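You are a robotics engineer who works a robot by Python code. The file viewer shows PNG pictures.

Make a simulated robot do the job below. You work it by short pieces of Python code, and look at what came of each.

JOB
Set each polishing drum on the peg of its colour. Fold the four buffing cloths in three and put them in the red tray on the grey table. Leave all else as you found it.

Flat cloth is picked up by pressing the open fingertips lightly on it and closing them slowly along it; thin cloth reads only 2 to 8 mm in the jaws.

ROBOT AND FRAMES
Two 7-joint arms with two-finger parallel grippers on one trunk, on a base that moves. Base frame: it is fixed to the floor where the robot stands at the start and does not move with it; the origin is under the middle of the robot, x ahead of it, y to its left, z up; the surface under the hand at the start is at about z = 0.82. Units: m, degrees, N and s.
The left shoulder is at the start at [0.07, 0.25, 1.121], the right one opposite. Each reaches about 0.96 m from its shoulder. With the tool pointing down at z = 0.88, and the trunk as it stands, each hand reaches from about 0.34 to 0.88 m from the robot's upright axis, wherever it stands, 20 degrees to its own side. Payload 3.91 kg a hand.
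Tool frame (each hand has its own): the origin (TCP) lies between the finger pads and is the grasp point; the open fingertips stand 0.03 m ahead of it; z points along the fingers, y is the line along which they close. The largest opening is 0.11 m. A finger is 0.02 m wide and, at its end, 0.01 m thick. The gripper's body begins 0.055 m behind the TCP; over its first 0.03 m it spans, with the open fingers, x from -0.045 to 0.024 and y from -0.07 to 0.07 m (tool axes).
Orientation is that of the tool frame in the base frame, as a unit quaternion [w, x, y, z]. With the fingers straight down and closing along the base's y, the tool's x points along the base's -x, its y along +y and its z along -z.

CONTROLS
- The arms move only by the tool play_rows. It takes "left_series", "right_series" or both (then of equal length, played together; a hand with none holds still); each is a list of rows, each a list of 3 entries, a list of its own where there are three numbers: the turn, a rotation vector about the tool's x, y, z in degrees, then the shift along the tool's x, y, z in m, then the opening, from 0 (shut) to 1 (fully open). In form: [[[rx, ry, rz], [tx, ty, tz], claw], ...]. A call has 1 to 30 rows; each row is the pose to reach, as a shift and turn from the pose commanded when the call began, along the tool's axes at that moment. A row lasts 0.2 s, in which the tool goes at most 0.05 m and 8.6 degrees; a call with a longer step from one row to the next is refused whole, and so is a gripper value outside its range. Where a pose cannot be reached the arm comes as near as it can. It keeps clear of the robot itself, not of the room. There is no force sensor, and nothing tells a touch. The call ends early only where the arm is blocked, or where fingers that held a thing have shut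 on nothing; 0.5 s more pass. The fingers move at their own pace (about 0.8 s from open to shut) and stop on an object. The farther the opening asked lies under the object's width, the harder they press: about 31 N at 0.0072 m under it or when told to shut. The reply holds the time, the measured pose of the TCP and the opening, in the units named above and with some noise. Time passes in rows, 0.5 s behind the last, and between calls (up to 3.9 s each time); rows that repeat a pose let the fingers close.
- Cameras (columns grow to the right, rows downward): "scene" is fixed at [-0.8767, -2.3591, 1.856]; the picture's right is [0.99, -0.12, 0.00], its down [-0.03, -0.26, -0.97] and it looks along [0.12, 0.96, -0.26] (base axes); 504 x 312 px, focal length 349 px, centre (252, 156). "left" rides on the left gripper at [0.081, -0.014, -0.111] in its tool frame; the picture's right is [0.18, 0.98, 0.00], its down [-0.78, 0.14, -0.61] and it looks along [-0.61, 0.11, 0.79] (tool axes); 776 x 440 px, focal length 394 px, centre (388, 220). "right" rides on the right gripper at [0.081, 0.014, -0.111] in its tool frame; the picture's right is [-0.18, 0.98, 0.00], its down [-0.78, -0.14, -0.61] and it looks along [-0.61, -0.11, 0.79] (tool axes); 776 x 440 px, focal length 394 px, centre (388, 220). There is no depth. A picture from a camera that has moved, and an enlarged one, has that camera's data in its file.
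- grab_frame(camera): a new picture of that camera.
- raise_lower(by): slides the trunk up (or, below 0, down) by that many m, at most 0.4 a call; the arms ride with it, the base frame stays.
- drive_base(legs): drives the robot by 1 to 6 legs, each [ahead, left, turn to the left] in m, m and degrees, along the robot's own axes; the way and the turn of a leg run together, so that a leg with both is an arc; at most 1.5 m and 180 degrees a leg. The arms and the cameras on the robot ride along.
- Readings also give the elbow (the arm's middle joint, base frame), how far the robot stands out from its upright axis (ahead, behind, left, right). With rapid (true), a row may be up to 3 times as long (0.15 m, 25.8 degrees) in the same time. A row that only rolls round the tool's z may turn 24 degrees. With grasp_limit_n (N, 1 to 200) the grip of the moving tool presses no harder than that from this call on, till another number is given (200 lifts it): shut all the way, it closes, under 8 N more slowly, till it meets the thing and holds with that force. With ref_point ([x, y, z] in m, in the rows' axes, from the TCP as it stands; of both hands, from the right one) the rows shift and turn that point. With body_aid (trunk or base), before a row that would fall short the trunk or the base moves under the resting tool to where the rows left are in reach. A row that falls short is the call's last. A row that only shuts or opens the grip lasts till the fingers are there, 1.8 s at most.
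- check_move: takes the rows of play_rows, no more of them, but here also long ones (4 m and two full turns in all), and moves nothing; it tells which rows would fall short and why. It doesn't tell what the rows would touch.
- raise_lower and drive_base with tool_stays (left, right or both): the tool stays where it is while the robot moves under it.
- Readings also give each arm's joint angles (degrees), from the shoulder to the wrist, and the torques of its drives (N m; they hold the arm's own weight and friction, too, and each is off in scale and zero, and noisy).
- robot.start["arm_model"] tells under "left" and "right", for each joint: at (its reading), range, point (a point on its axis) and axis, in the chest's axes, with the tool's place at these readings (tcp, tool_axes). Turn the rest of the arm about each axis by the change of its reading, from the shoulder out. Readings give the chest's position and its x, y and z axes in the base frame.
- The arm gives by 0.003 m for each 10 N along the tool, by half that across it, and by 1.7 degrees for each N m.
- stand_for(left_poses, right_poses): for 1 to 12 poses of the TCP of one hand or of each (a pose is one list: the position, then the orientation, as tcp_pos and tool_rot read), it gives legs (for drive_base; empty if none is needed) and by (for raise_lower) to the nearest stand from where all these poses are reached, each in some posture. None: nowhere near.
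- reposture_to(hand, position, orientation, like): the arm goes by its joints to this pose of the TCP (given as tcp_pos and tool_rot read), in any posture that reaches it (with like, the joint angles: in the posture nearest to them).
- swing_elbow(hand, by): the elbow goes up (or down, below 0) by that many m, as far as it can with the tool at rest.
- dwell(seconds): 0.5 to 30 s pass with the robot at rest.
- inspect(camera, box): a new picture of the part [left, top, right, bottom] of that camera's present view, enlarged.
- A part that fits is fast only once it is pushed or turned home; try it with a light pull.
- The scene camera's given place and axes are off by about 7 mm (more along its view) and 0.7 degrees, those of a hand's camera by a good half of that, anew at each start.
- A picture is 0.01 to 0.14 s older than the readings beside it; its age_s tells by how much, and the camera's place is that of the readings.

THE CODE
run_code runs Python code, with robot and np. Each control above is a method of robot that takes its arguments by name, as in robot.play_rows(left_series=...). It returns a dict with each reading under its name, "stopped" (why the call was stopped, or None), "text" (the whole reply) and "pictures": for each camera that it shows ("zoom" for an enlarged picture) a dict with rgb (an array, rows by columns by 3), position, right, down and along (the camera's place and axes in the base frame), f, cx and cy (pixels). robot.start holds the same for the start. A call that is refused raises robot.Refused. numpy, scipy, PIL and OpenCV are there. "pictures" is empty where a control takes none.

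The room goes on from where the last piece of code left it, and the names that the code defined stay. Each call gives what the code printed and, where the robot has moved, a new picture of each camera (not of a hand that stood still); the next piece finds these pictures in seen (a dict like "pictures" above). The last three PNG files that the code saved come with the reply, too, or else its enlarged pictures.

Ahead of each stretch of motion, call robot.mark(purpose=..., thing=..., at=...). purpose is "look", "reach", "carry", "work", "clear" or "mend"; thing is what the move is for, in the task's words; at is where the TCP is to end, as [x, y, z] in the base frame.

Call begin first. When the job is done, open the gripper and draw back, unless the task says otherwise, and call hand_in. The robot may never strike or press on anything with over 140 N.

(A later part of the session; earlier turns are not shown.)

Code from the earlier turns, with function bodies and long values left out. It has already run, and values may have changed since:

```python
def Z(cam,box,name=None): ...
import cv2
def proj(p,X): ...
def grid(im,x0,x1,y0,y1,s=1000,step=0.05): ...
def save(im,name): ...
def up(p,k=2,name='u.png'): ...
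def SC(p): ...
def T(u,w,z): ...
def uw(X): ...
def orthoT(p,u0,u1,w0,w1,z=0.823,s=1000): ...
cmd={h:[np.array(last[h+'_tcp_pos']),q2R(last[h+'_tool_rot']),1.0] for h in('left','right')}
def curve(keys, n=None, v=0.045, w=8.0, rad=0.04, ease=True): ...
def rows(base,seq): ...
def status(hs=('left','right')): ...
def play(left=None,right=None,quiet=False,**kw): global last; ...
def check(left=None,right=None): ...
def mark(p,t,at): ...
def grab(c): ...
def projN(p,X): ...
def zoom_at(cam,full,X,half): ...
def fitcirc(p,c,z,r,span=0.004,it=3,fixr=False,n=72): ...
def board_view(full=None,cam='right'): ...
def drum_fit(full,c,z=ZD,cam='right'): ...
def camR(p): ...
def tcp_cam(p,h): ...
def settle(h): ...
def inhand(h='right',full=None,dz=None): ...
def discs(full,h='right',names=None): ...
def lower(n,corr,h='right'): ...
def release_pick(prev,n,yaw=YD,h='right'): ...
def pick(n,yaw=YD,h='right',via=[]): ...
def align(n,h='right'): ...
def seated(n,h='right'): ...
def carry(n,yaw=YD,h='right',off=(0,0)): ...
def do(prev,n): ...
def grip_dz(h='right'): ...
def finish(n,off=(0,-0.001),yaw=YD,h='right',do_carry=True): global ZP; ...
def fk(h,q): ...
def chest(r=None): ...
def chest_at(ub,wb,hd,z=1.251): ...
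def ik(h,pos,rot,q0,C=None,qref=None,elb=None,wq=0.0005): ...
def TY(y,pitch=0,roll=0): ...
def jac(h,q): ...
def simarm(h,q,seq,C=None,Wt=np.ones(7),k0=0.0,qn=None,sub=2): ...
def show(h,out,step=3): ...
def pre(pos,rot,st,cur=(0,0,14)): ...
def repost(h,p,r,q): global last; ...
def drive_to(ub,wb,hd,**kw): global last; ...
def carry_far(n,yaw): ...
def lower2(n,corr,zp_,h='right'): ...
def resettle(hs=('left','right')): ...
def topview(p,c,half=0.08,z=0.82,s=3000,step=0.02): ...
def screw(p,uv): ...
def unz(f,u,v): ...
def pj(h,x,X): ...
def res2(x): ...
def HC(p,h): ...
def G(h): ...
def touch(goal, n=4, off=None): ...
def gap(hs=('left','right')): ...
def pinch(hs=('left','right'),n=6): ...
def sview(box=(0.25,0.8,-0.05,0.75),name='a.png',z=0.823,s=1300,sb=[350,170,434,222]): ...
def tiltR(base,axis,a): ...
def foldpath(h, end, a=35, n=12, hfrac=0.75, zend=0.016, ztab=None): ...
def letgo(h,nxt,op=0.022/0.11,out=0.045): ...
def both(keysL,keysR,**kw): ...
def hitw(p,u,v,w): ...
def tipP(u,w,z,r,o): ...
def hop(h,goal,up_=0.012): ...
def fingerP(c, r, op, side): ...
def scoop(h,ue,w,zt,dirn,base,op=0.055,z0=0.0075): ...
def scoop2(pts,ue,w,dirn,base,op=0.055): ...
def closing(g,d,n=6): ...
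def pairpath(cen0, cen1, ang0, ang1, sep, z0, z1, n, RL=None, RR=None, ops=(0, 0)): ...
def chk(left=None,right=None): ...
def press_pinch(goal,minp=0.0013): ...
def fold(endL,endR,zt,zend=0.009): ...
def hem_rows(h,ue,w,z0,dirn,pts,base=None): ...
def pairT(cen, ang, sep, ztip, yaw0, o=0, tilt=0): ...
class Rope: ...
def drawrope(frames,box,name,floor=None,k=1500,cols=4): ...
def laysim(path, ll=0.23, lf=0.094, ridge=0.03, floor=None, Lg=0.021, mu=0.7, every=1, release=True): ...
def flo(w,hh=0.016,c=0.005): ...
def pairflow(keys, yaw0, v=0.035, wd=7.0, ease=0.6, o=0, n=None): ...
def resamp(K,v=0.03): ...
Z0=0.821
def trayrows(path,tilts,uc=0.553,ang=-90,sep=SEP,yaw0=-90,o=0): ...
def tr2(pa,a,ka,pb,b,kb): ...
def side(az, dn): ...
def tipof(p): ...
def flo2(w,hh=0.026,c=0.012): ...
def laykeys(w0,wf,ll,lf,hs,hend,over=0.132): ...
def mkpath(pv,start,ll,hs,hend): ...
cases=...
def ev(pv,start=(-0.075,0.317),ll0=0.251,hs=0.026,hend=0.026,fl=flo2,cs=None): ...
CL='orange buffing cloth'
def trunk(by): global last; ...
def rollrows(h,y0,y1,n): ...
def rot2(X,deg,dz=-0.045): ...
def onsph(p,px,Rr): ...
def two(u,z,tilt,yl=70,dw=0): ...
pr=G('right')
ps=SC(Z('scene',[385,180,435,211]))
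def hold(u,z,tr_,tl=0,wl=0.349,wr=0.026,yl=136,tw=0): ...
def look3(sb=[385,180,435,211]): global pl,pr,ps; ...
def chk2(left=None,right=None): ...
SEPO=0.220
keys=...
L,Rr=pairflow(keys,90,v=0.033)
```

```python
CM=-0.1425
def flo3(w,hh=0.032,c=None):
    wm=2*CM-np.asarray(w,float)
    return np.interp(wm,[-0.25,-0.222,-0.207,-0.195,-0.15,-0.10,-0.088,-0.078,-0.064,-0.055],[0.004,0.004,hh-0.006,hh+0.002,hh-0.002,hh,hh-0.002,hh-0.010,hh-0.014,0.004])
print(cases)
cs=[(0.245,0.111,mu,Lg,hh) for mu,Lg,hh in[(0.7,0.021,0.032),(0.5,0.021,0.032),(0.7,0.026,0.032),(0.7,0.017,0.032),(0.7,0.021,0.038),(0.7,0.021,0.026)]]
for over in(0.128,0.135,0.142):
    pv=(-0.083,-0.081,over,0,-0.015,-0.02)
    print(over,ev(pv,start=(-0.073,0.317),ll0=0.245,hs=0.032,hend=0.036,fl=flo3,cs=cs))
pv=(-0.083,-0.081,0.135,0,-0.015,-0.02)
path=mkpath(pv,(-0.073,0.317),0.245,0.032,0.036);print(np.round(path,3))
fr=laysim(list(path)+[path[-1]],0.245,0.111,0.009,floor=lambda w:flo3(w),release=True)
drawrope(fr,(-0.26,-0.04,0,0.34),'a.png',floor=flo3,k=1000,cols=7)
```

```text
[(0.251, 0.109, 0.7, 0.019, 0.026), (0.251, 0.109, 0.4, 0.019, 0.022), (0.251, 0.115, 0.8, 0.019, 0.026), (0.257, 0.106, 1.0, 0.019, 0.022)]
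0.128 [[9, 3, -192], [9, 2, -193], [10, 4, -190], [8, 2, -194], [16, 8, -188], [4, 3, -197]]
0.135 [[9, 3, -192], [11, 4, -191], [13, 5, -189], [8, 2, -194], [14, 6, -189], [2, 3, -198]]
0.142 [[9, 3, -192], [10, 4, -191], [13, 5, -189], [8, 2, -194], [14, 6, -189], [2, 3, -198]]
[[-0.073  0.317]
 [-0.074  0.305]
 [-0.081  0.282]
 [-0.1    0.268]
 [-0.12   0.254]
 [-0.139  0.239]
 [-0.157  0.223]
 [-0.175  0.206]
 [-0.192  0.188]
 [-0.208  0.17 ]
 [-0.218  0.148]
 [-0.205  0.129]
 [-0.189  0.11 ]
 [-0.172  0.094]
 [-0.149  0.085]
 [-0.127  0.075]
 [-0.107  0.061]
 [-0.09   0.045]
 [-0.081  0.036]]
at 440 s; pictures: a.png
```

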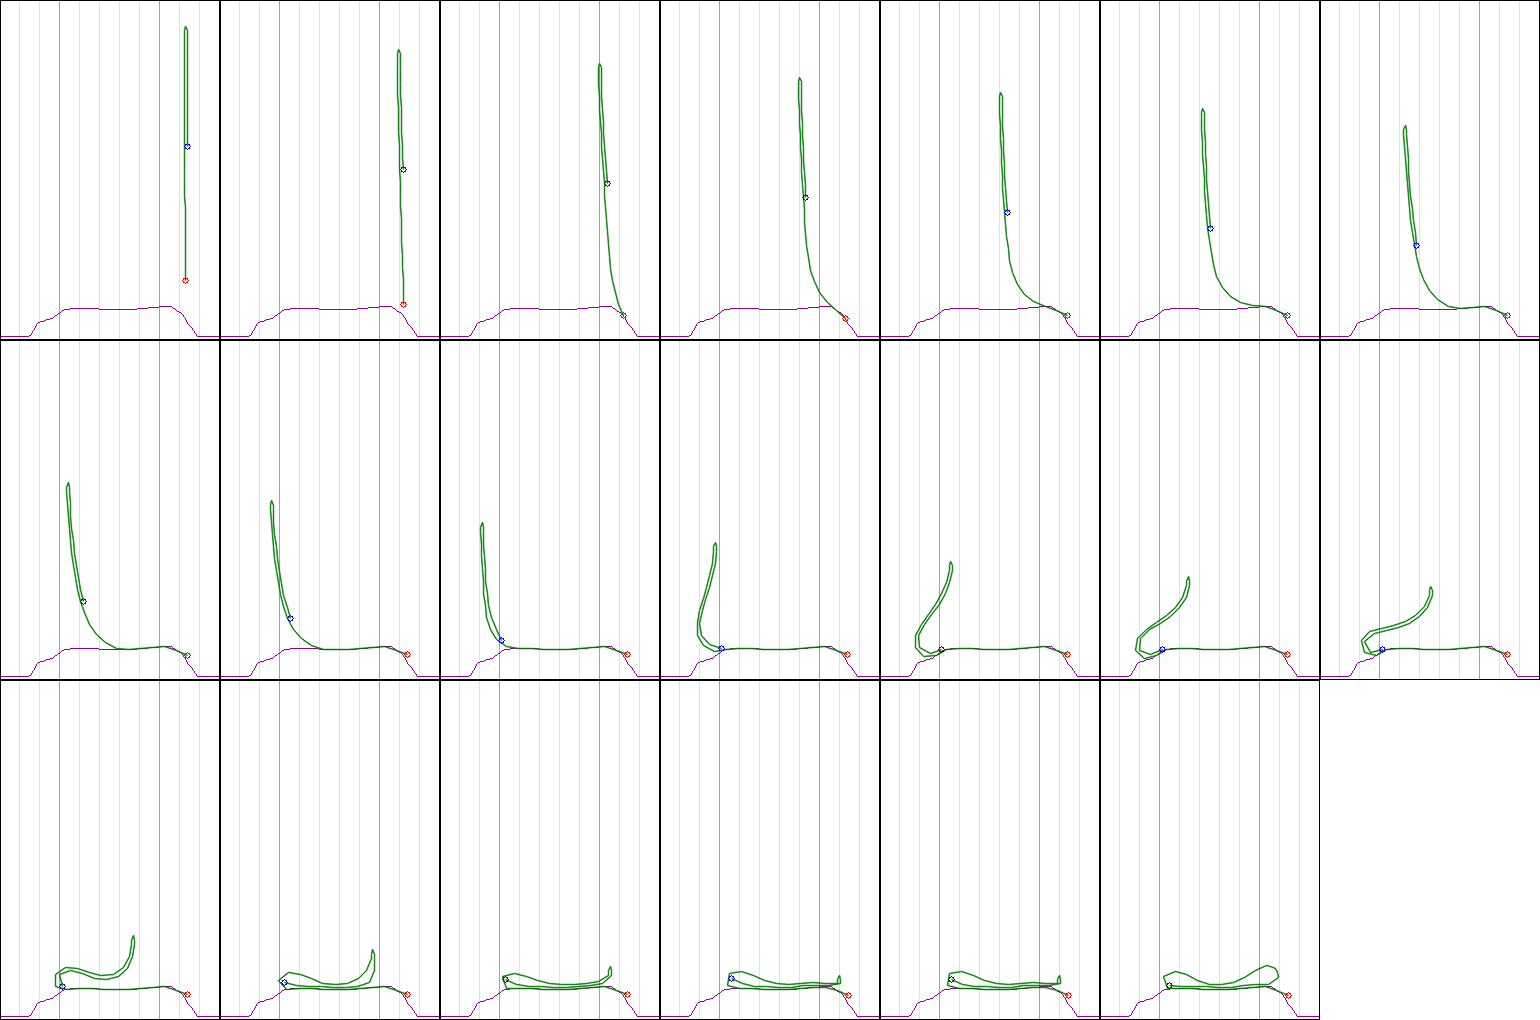

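```python
mark('carry',CL,T(0.663,-0.212,1.168))
drive_to(-0.01,-0.13,0)
tl,tr_=tipof(cmd['left']),tipof(cmd['right']);print(tl,tr_)
c=(tl+tr_)/2;d=tl-tr_;ang0=-90+np.degrees(np.arctan2(d[1],d[0]));print(c,ang0,np.linalg.norm(d[:2]))
keys=[(c[0],c[1],c[2],ang0,np.linalg.norm(d[:2])),(0.553,(c[1]-0.212)/2,1.149,-90,SEPO),(0.553,-0.212,Z0+0.319,-90,SEPO)]
L,Rr=pairflow(keys,90,v=0.025,ease=0.7);print(len(L),chk2(L,Rr))
pm=np.c_[2*CM-path[:,0],path[:,1]];tilts=np.interp(np.arange(len(pm)),[0,8,len(pm)-1],[0,0,10])
L2,R2=trayrows(pm[1:],tilts[1:],sep=SEPO,yaw0=90);print(chk2(L+L2,Rr+R2), len(L)+len(L2))
```

```text
stopped None base [-0.004 -0.132] -0.1999999999999993
left pos [ 0.6428 -0.1639  1.1821] uw [ 0.6634 -0.0035  1.1821] err mm [ 0.4 -0.2  1.6] rot err [-0.04  0.01 -0.1 ] open 0.0023 q [97.2, 26.2, -84.2, 79.2, 94.7, -99.8, 53.8] elb [0.481, 0.1669, 1.31]
right pos [ 0.4281 -0.111   1.1808] uw [ 0.4422 -0.0041  1.1808] err mm [-0.7 -0.5  0.6] rot err [ 0.12 -0.02  0.03] open 0.0023 q [98.9, 1.7, -82.4, 96.9, -80.4, 96.6, -83.8] elb [0.3529, -0.472, 1.3269]
[ 0.66290225 -0.00344552  1.15053291] [ 0.44277155 -0.00352595  1.15019185]
[ 0.5528369  -0.00348574  1.15036238] -89.9790664245391 0.22013071364786685
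11 every row is in reach
every row is in reach 29
at 444 s; pictures: scene, right, left
```

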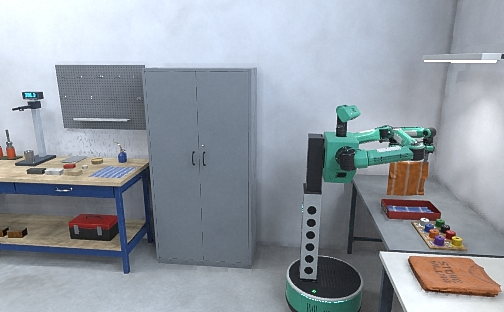

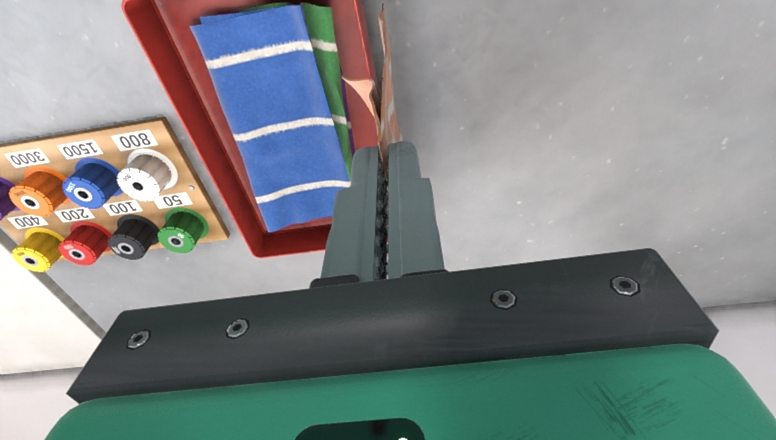

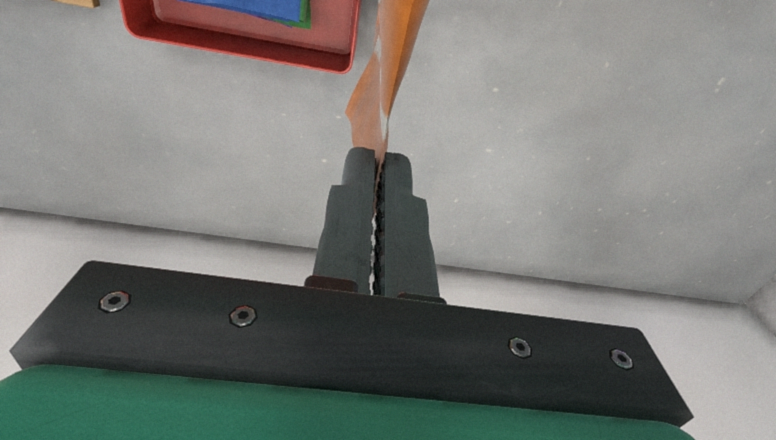

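```python
pr=G('right');save(grid(orthoT(pr,0.36,0.76,-0.3,0.02,z=0.848,s=2000),0.36,0.76,-0.3,0.02,s=2000,step=0.02),'a.png')
play(left=L,right=Rr)
pl=G('left');pr=G('right');save(grid(orthoT(pr,0.36,0.76,-0.3,0.02,z=0.848,s=2000),0.36,0.76,-0.3,0.02,s=2000,step=0.02),'b.png')
ps=SC(Z('scene',[365,155,460,228]));save(cv2.resize(ps['rgb'],None,fx=2.5,fy=2.5,interpolation=cv2.INTER_CUBIC),'s.png')
```

```text
left pos [ 0.5926 -0.3656  1.1716] uw [ 0.6634 -0.2114  1.1716] err mm [0.6 0.5 1.6] rot err [ 0.    0.   -0.01] open 0.0023 q [97.2, -0.2, -85.4, 59.5, 93.8, -97.4, 60.2] elb [0.469, -0.0149, 1.3149]
right pos [ 0.3777 -0.3134  1.1695] uw [ 0.4423 -0.2127  1.1695] err mm [-0.9 -0.5 -0.5] rot err [ 0.1  -0.13 -0.01] open 0.0023 q [96.3, 32.3, -80.5, 119.7, -79.3, 98.3, -91.4] elb [0.2559, -0.6589, 1.3039]
at 450 s; pictures: scene, right, left, a.png, b.png, s.png
```

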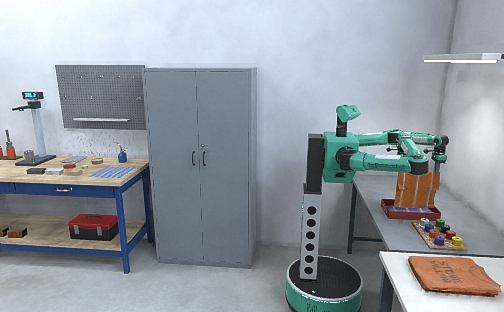

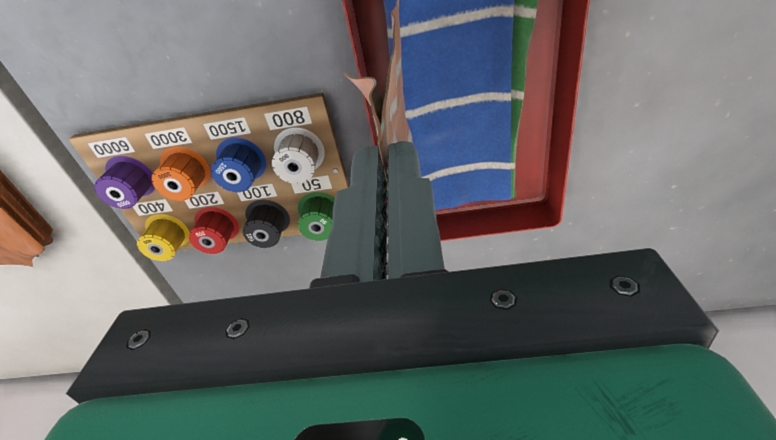

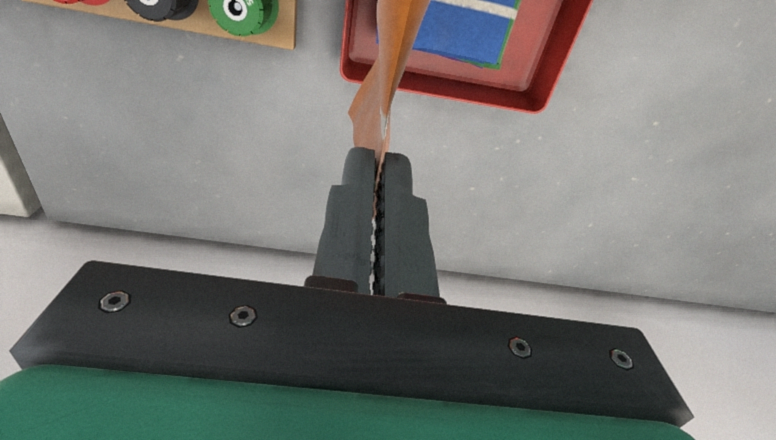

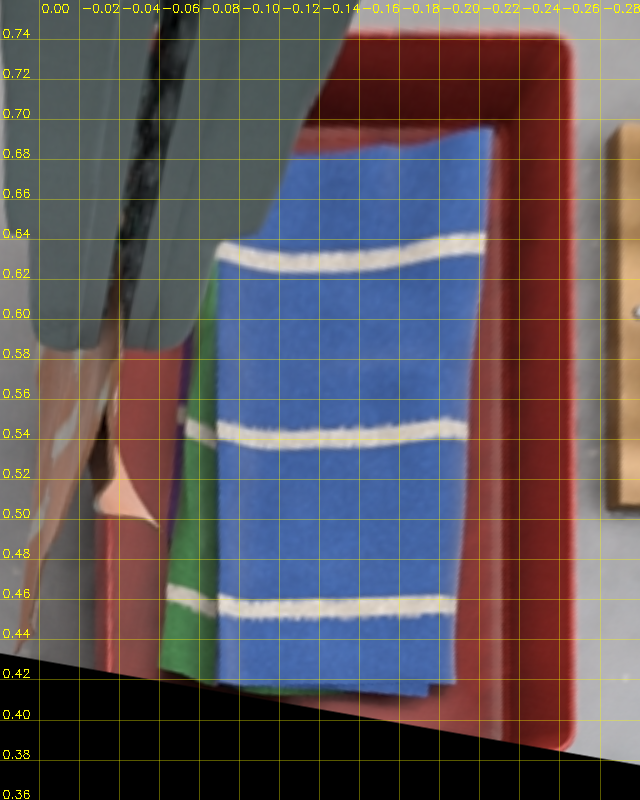

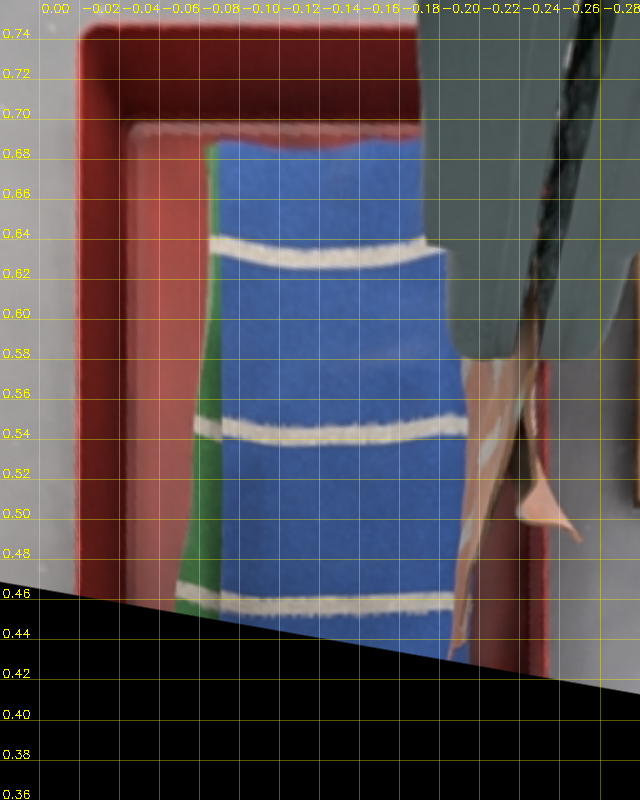

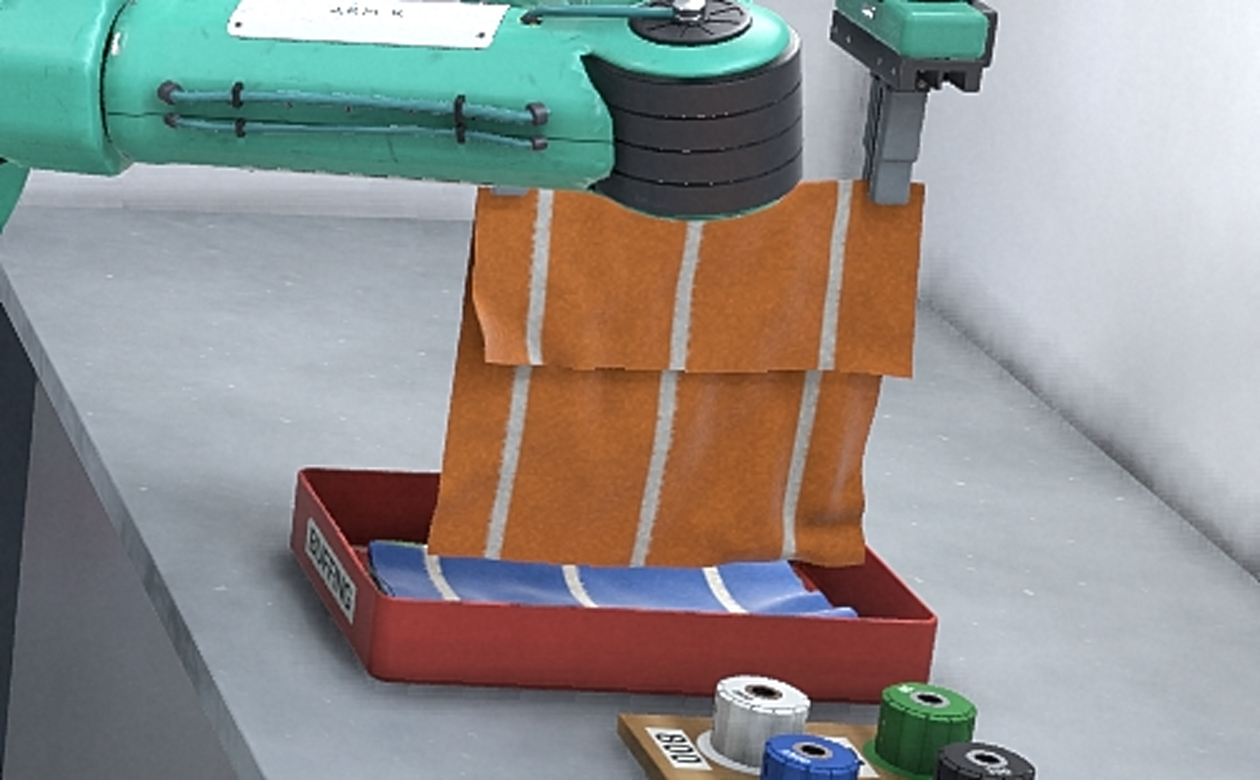

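```python
mark('work',CL,L2[8][0]);play(left=L2[:9],right=R2[:9])
def looktray(z=0.855,sb=[375,175,450,225]):
    global pl,pr,ps
    pl=G('left');pr=G('right')
    a=grid(orthoT(pl,0.36,0.76,-0.3,0.02,z=z,s=2000),0.36,0.76,-0.3,0.02,s=2000,step=0.02)
    b=grid(orthoT(pr,0.36,0.76,-0.3,0.02,z=z,s=2000),0.36,0.76,-0.3,0.02,s=2000,step=0.02)
    save(np.hstack([a,b]),'a.png')
    ps=SC(Z('scene',sb));save(cv2.resize(ps['rgb'],None,fx=2.5,fy=2.5,interpolation=cv2.INTER_CUBIC),'s.png')
    up(pr,2,'r.png')
looktray()
```

```text
left pos [ 0.6253 -0.2355  1.0233] uw [ 0.6637 -0.0772  1.0233] err mm [ 0.7 -0.2  2. ] rot err [-0.03  0.36 -0.25] open 0.0023 q [86.4, 17.8, -91.1, 76.0, 86.7, -87.8, 58.2] elb [0.489, 0.1079, 1.237]
right pos [ 0.4106 -0.1826  1.0216] uw [ 0.4426 -0.0778  1.0216] err mm [-0.6 -0.5  0.3] rot err [ 0.28  0.09 -0.13] open 0.0023 q [84.4, 13.2, -91.6, 108.7, -96.4, 87.9, -84.3] elb [0.3311, -0.5479, 1.2221]
at 453 s; pictures: scene, right, left, a.png, s.png, r.png
```

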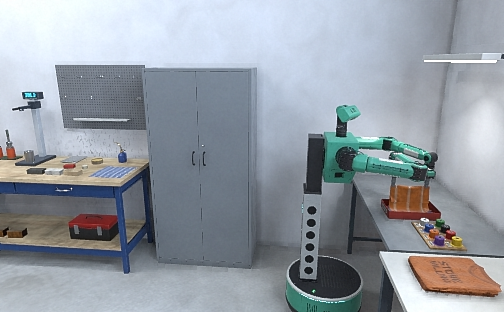

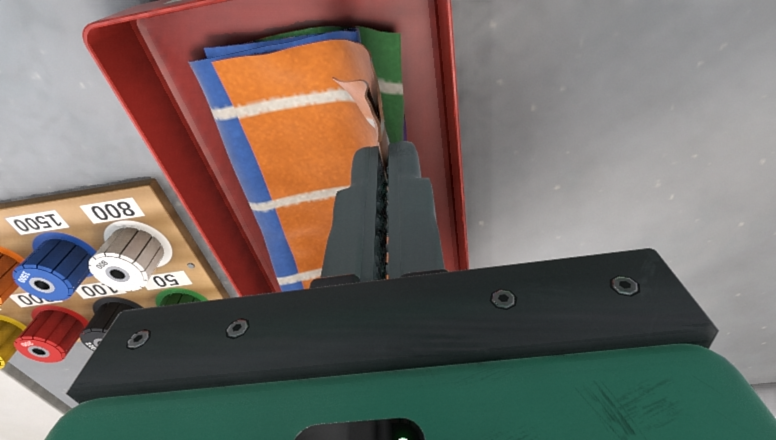

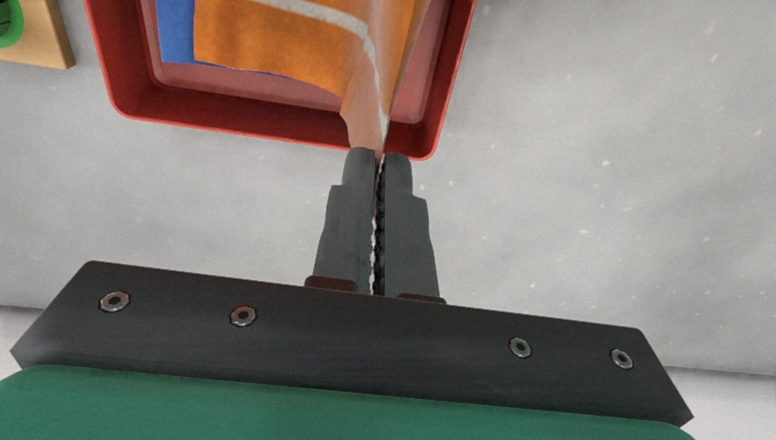

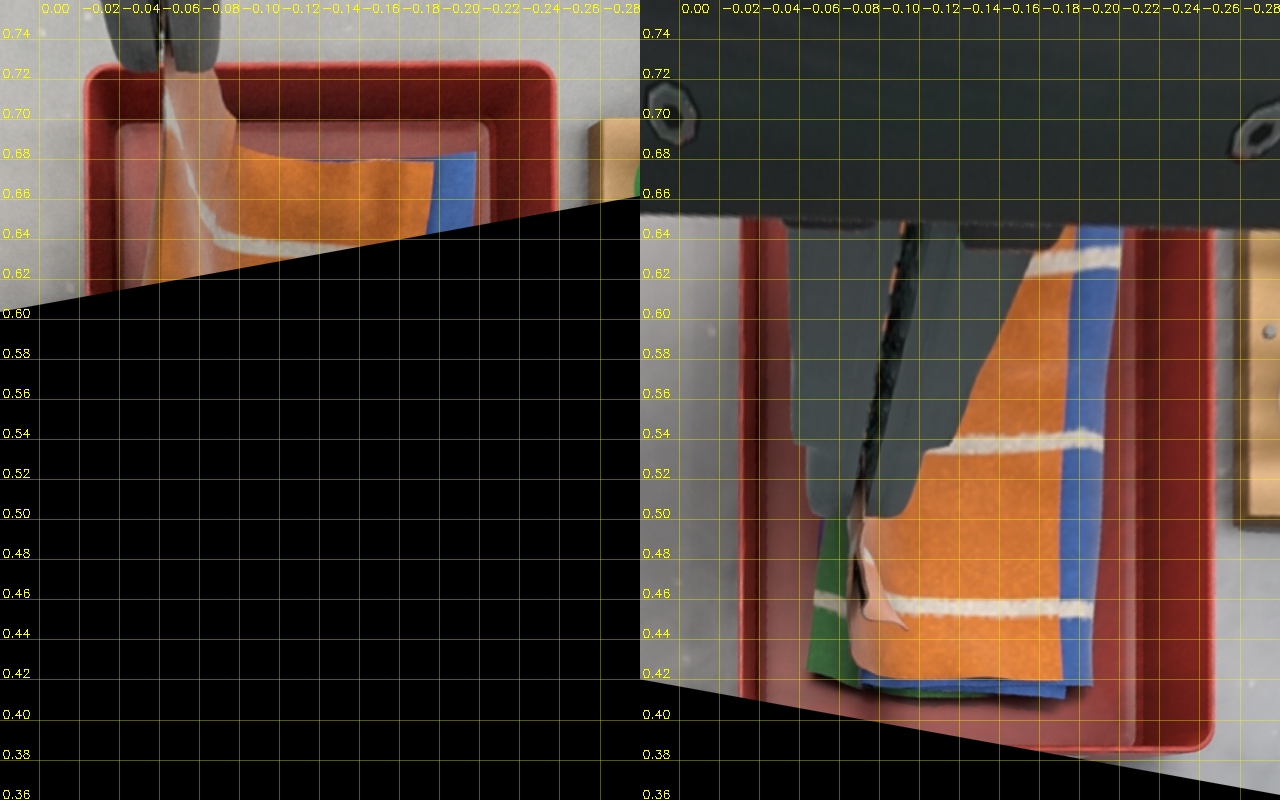

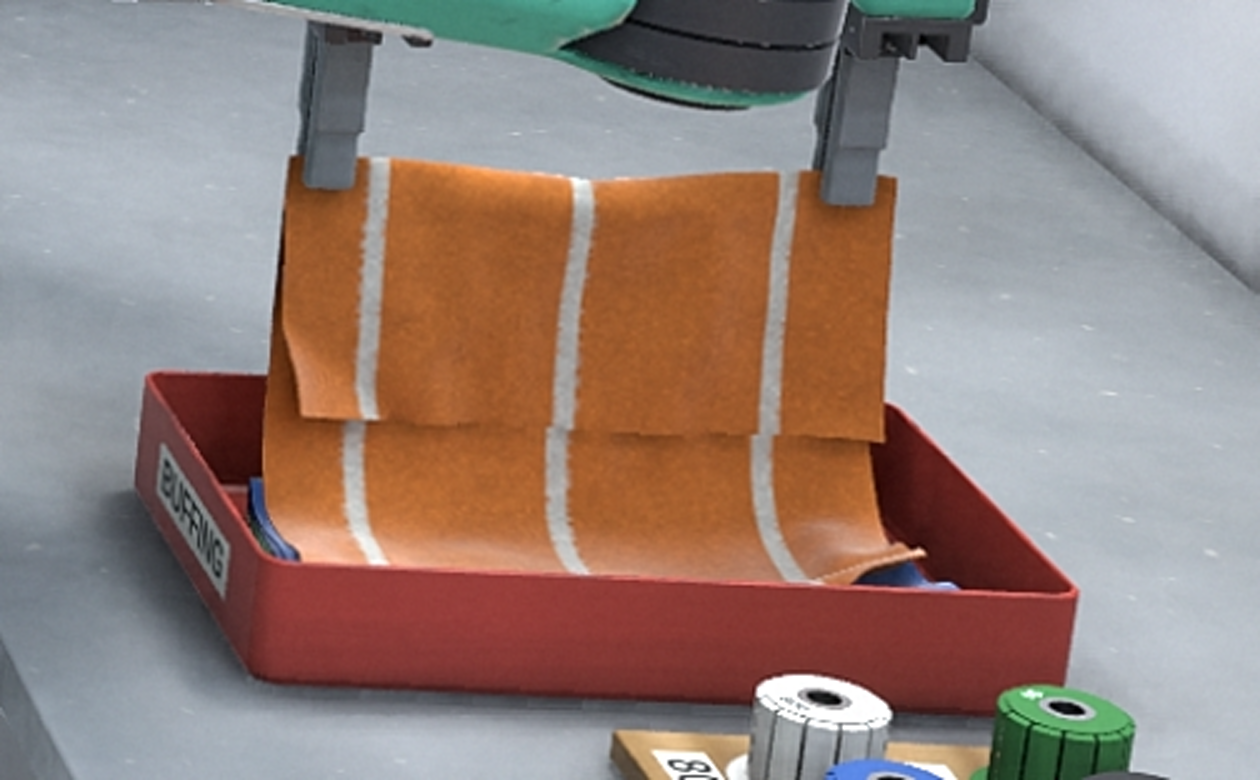

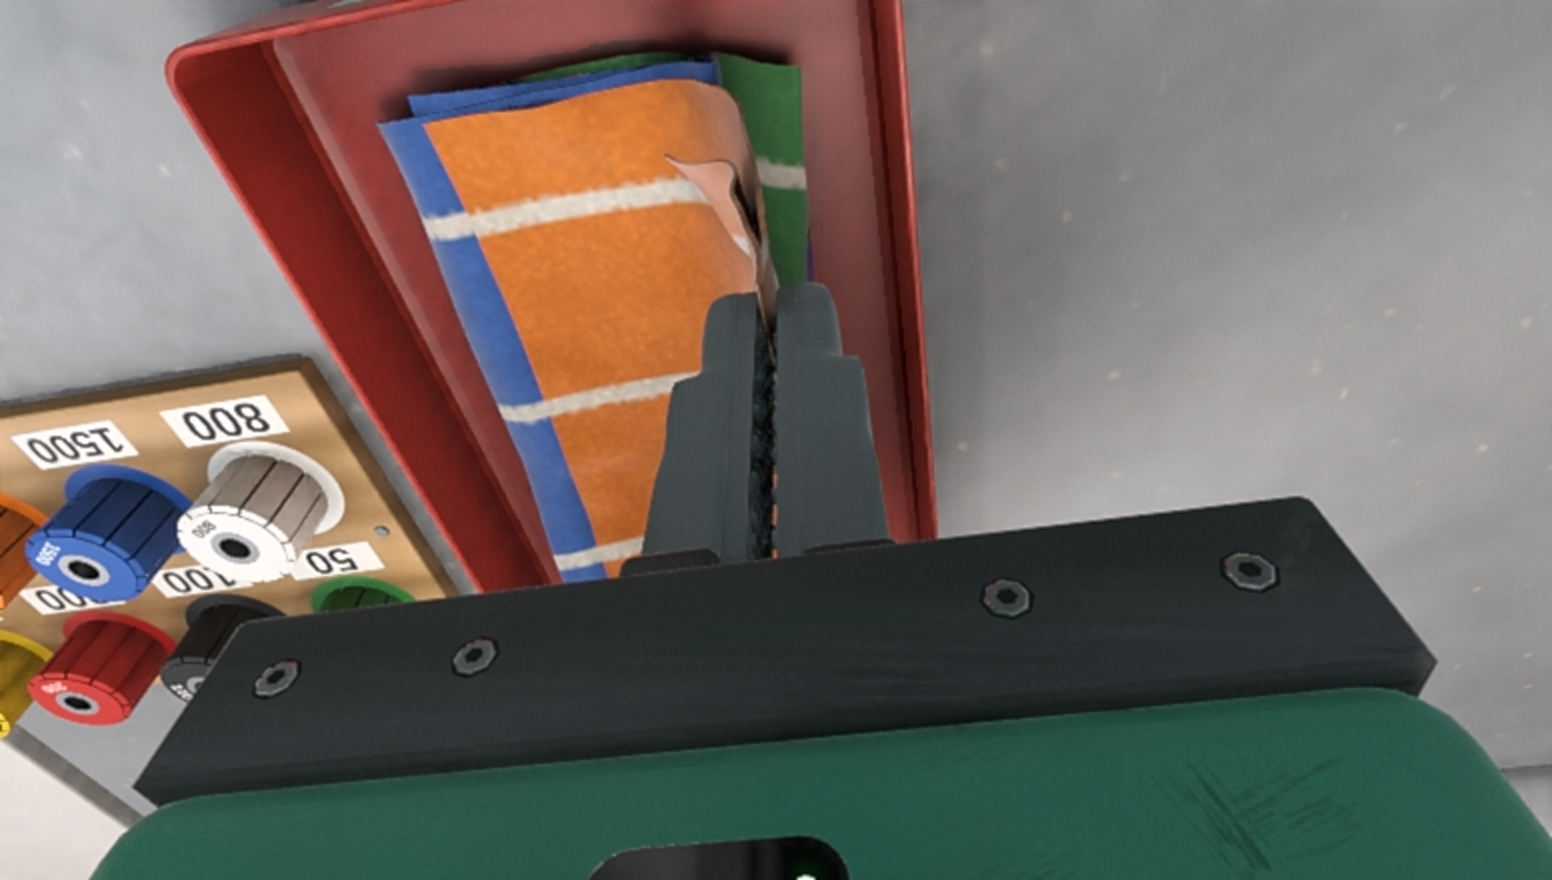

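```python
p2=path[9:].copy();p2[:,0]+=np.interp(np.arange(len(p2)),[0,1,5,len(p2)-1],[0,-0.002,-0.008,-0.010])
full=np.r_[path[:9]+[[-0.0,0]],p2]
pm2=np.c_[2*CM-p2[:,0],p2[:,1]];t2=np.interp(np.arange(len(pm2)),[0,len(pm2)-1],[1,11]);print(np.round(pm2,3))
L3,R3=trayrows(pm2[1:],t2[1:],sep=SEPO,yaw0=90)
print('tool z',np.round(uw(L3[-1][1].apply([0,0,1])),2),chk2(L3,R3))
```

```text
[[-0.077  0.17 ]
 [-0.065  0.148]
 [-0.077  0.129]
 [-0.091  0.11 ]
 [-0.107  0.094]
 [-0.128  0.085]
 [-0.15   0.075]
 [-0.169  0.061]
 [-0.186  0.045]
 [-0.194  0.036]]
tool z [-0.    0.19 -0.98] every row is in reach
at 453 s; pictures: scene
```

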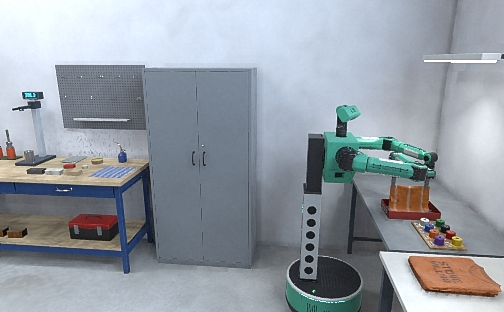

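```python
mark('work',CL,L3[-1][0]);play(left=L3,right=R3)
looktray(z=0.86)
```

```text
left pos [ 0.5955 -0.3549  0.8879] uw [ 0.6637 -0.2003  0.8879] err mm [ 0.5 -0.7  1.5] rot err [-0.1   0.21 -0.06] open 0.0023 q [76.6, -6.7, -98.1, 48.2, 78.2, -85.4, 57.5] elb [0.445, -0.0559, 1.1668]
right pos [ 0.3809 -0.3028  0.8861] uw [ 0.4428 -0.2017  0.8861] err mm [-0.6 -1.8 -0.3] rot err [ 0.24  0.18 -0.17] open 0.0023 q [71.4, 35.3, -99.0, 115.7, -111.4, 68.3, -96.5] elb [0.2252, -0.6689, 1.151]
at 456 s; pictures: scene, right, left, a.png, s.png, r.png
```

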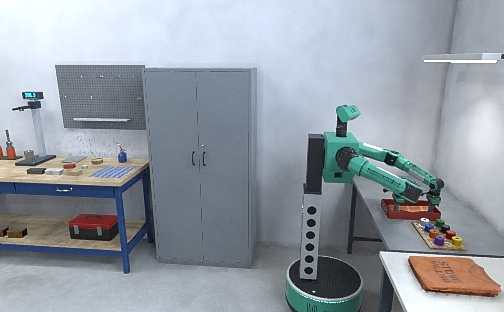

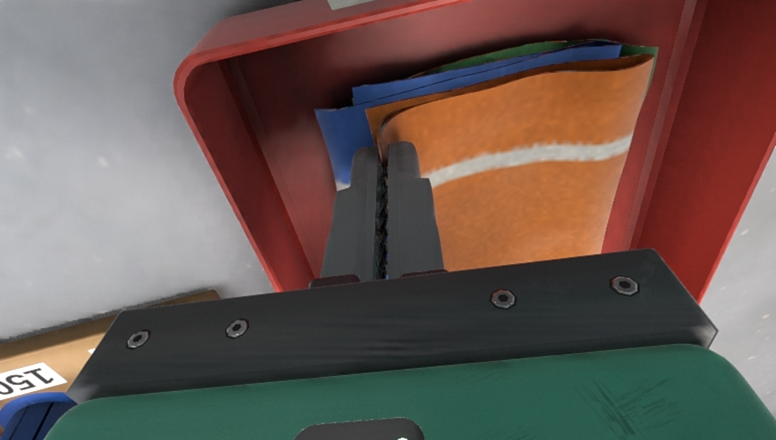

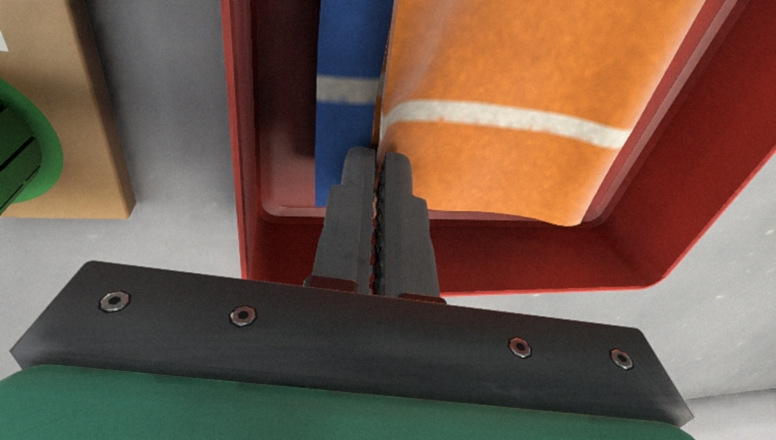

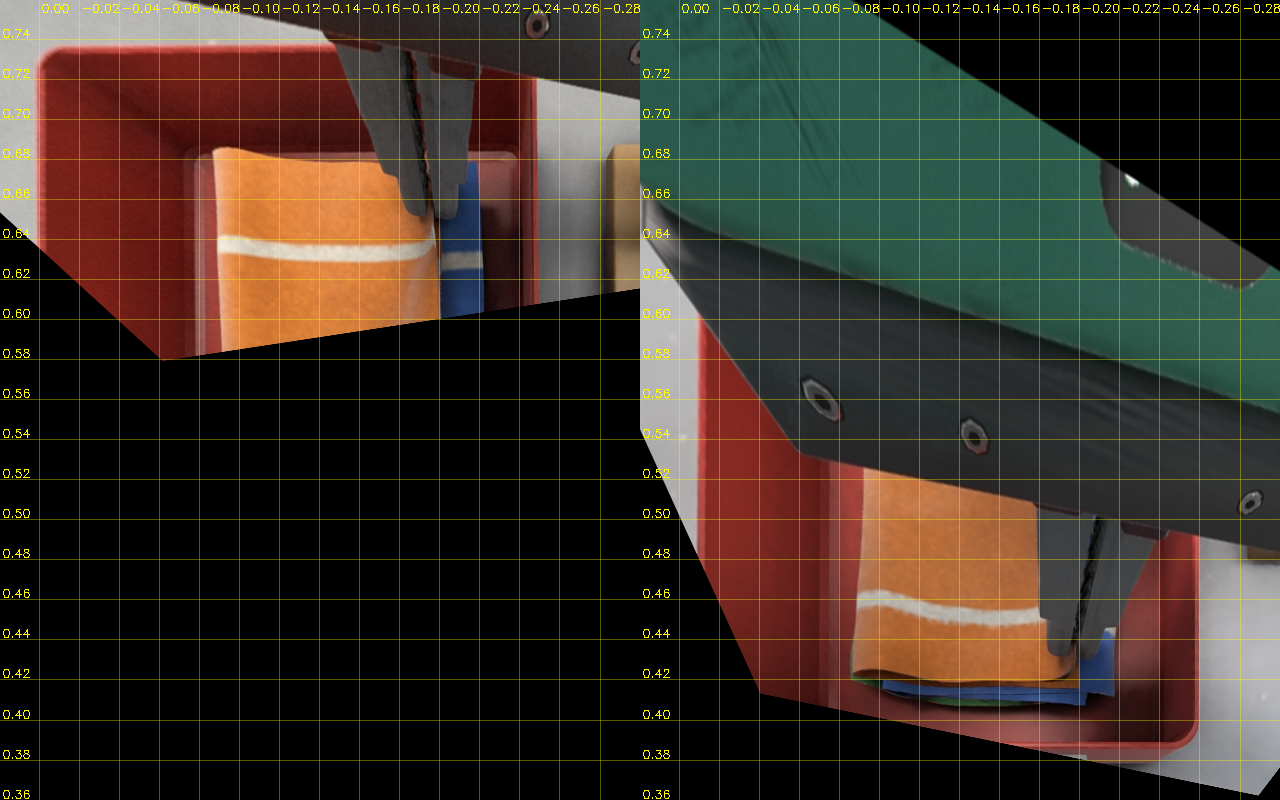

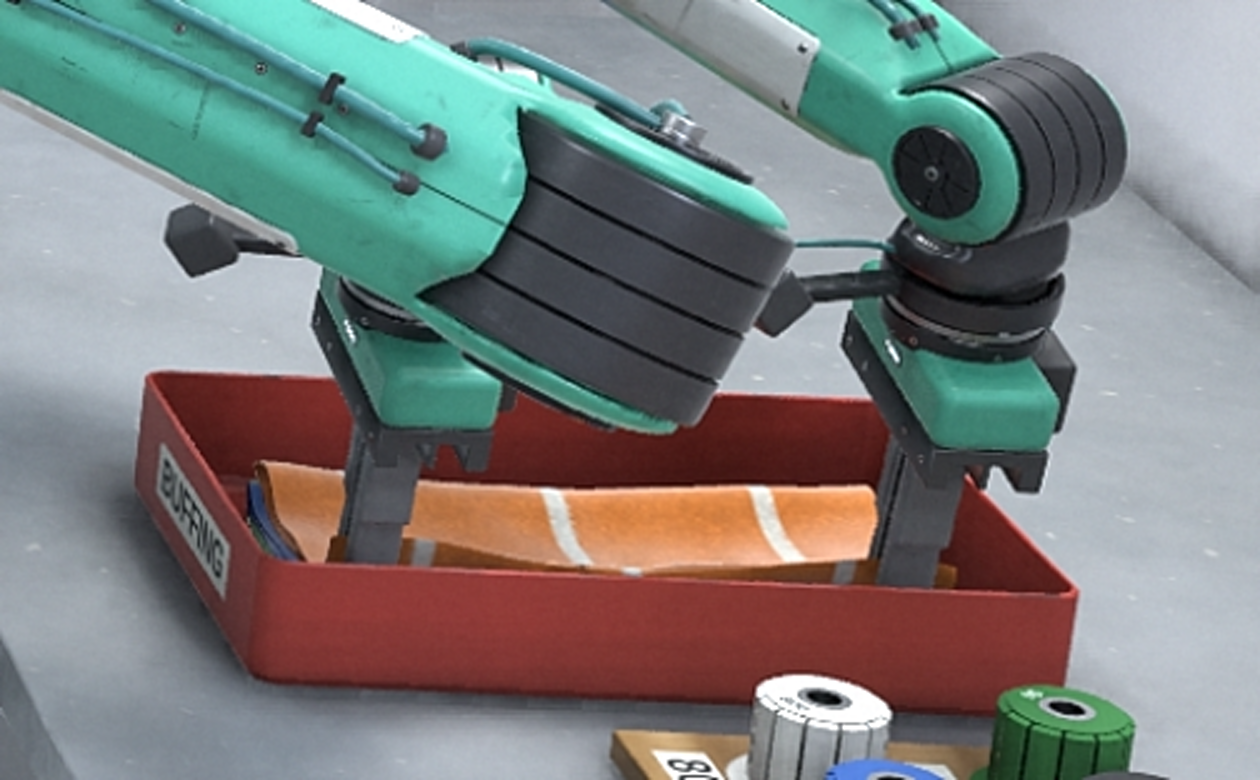

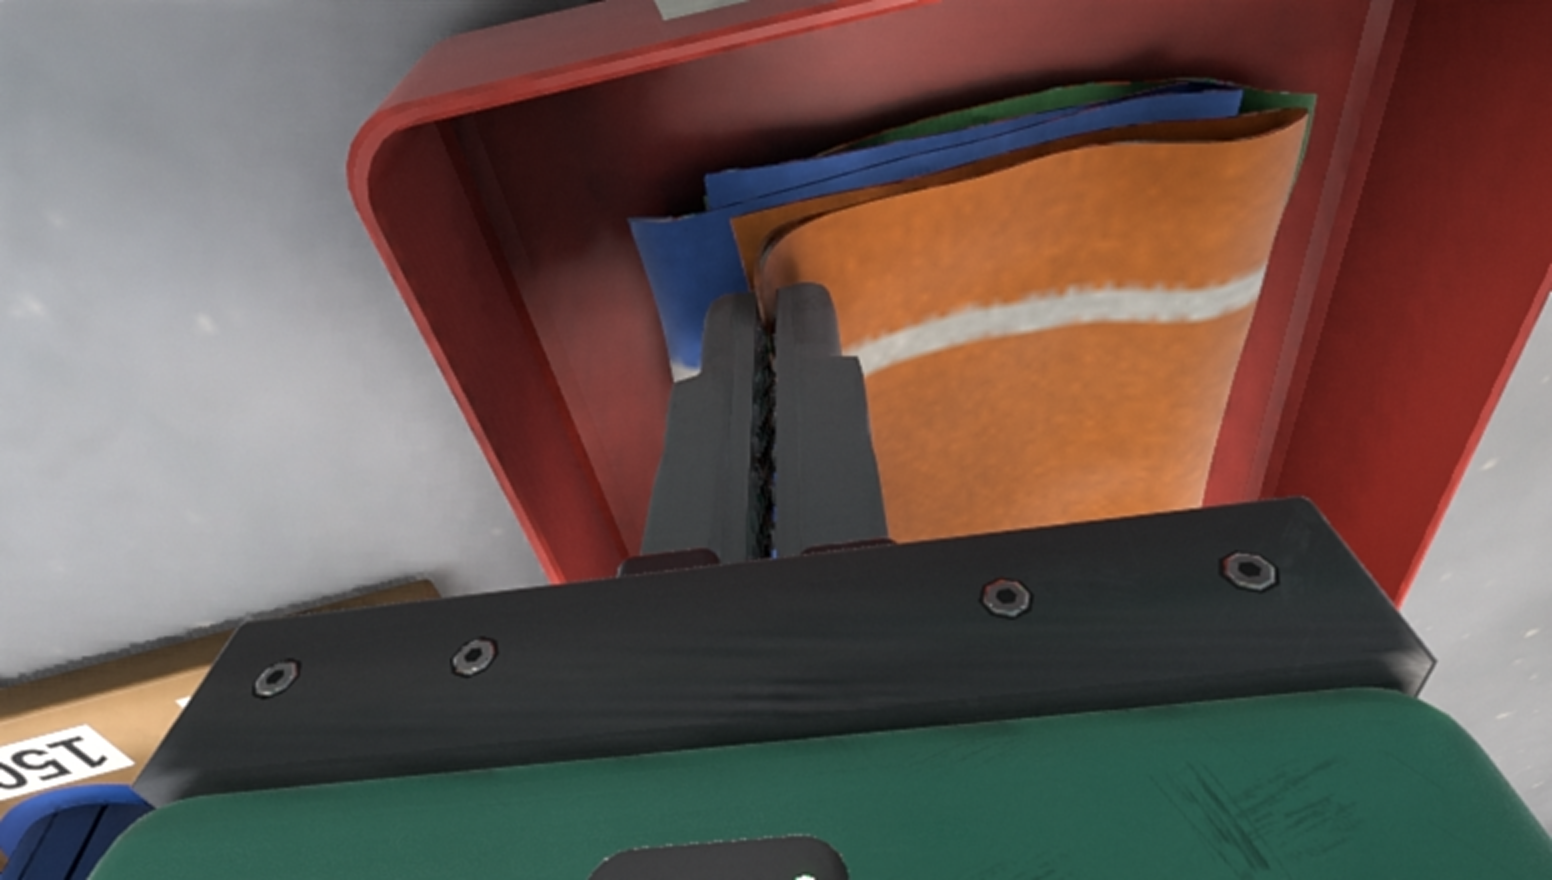

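```python
z1=Z('right',[330,20,690,180]);save(cv2.resize(z1['rgb'],None,fx=2,fy=2,interpolation=cv2.INTER_CUBIC),'a.png')
z2=Z('right',[520,20,680,110]);save(cv2.resize(z2['rgb'],None,fx=2,fy=2,interpolation=cv2.INTER_CUBIC),'b.png')
```

```text
at 456 s; pictures: a.png, b.png
```

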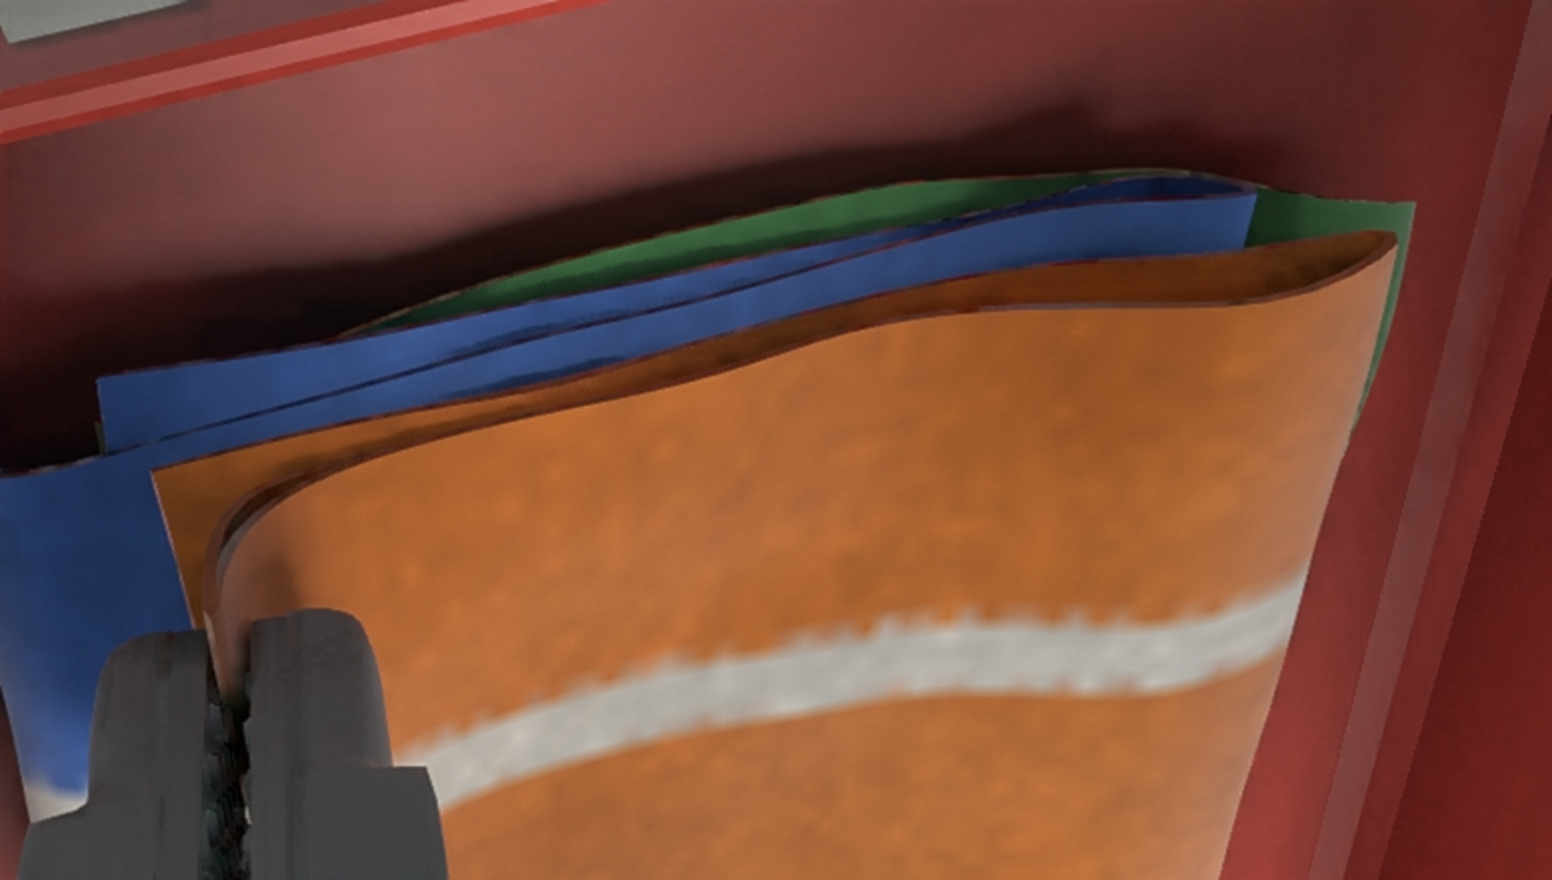

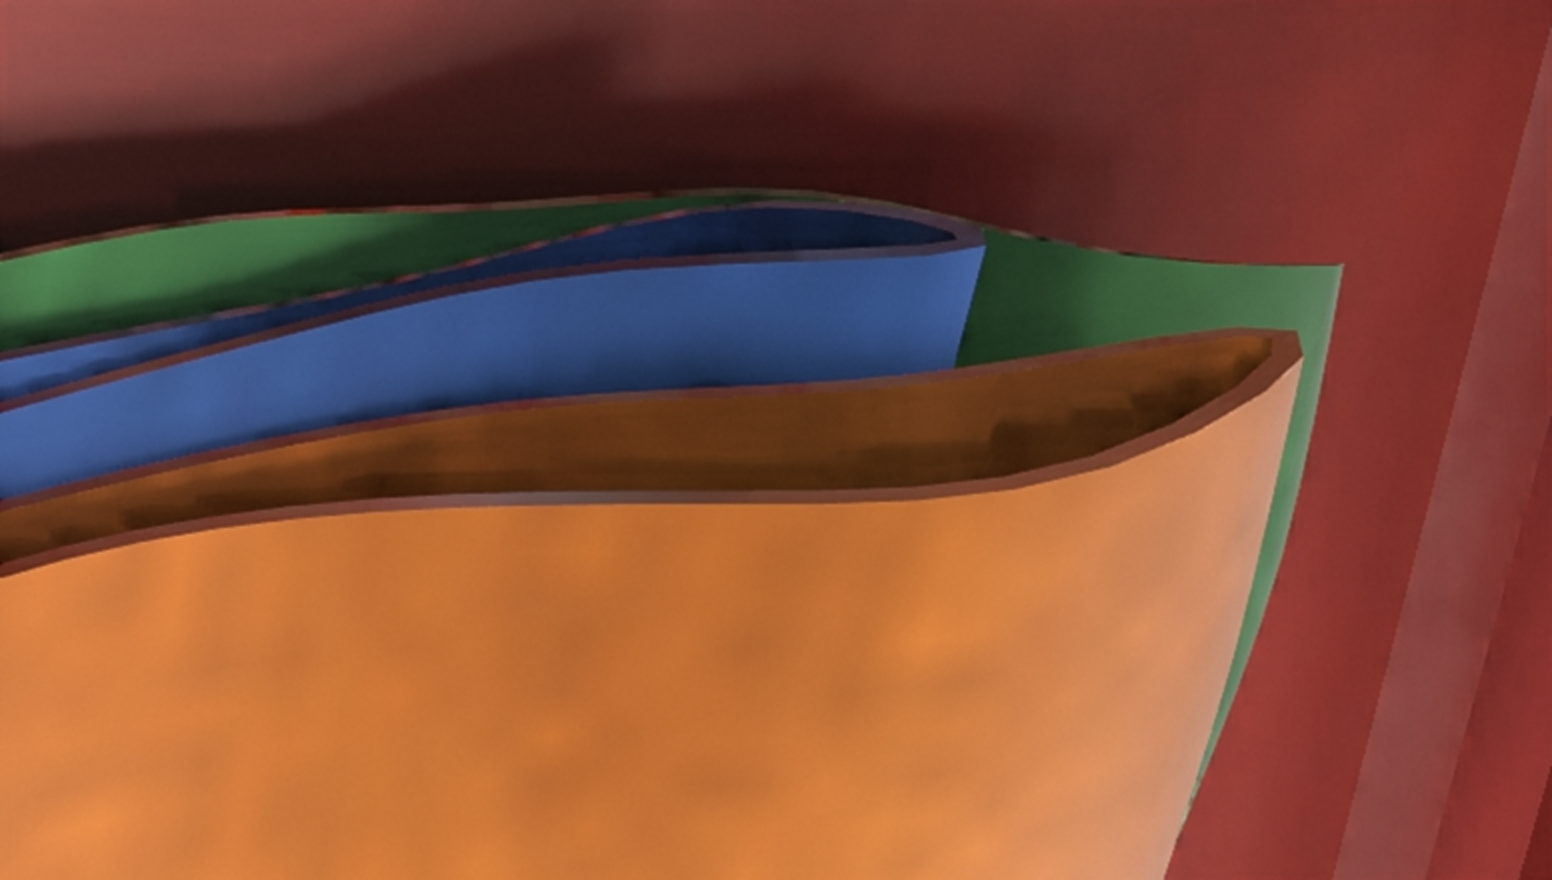

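```python
p0=SC(grab('scene'));c=proj(p0,T(0.43,-0.13,0.86));print(c)
z=Z('scene',[int(c[0]-10),int(c[1]-7),int(c[0]+14),int(c[1]+8)]);save(cv2.resize(z['rgb'],None,fx=2.5,fy=2.5,interpolation=cv2.INTER_CUBIC),'a.png')
```

```text
[390.92250128 207.17539325]
at 456 s; pictures: a.png
```

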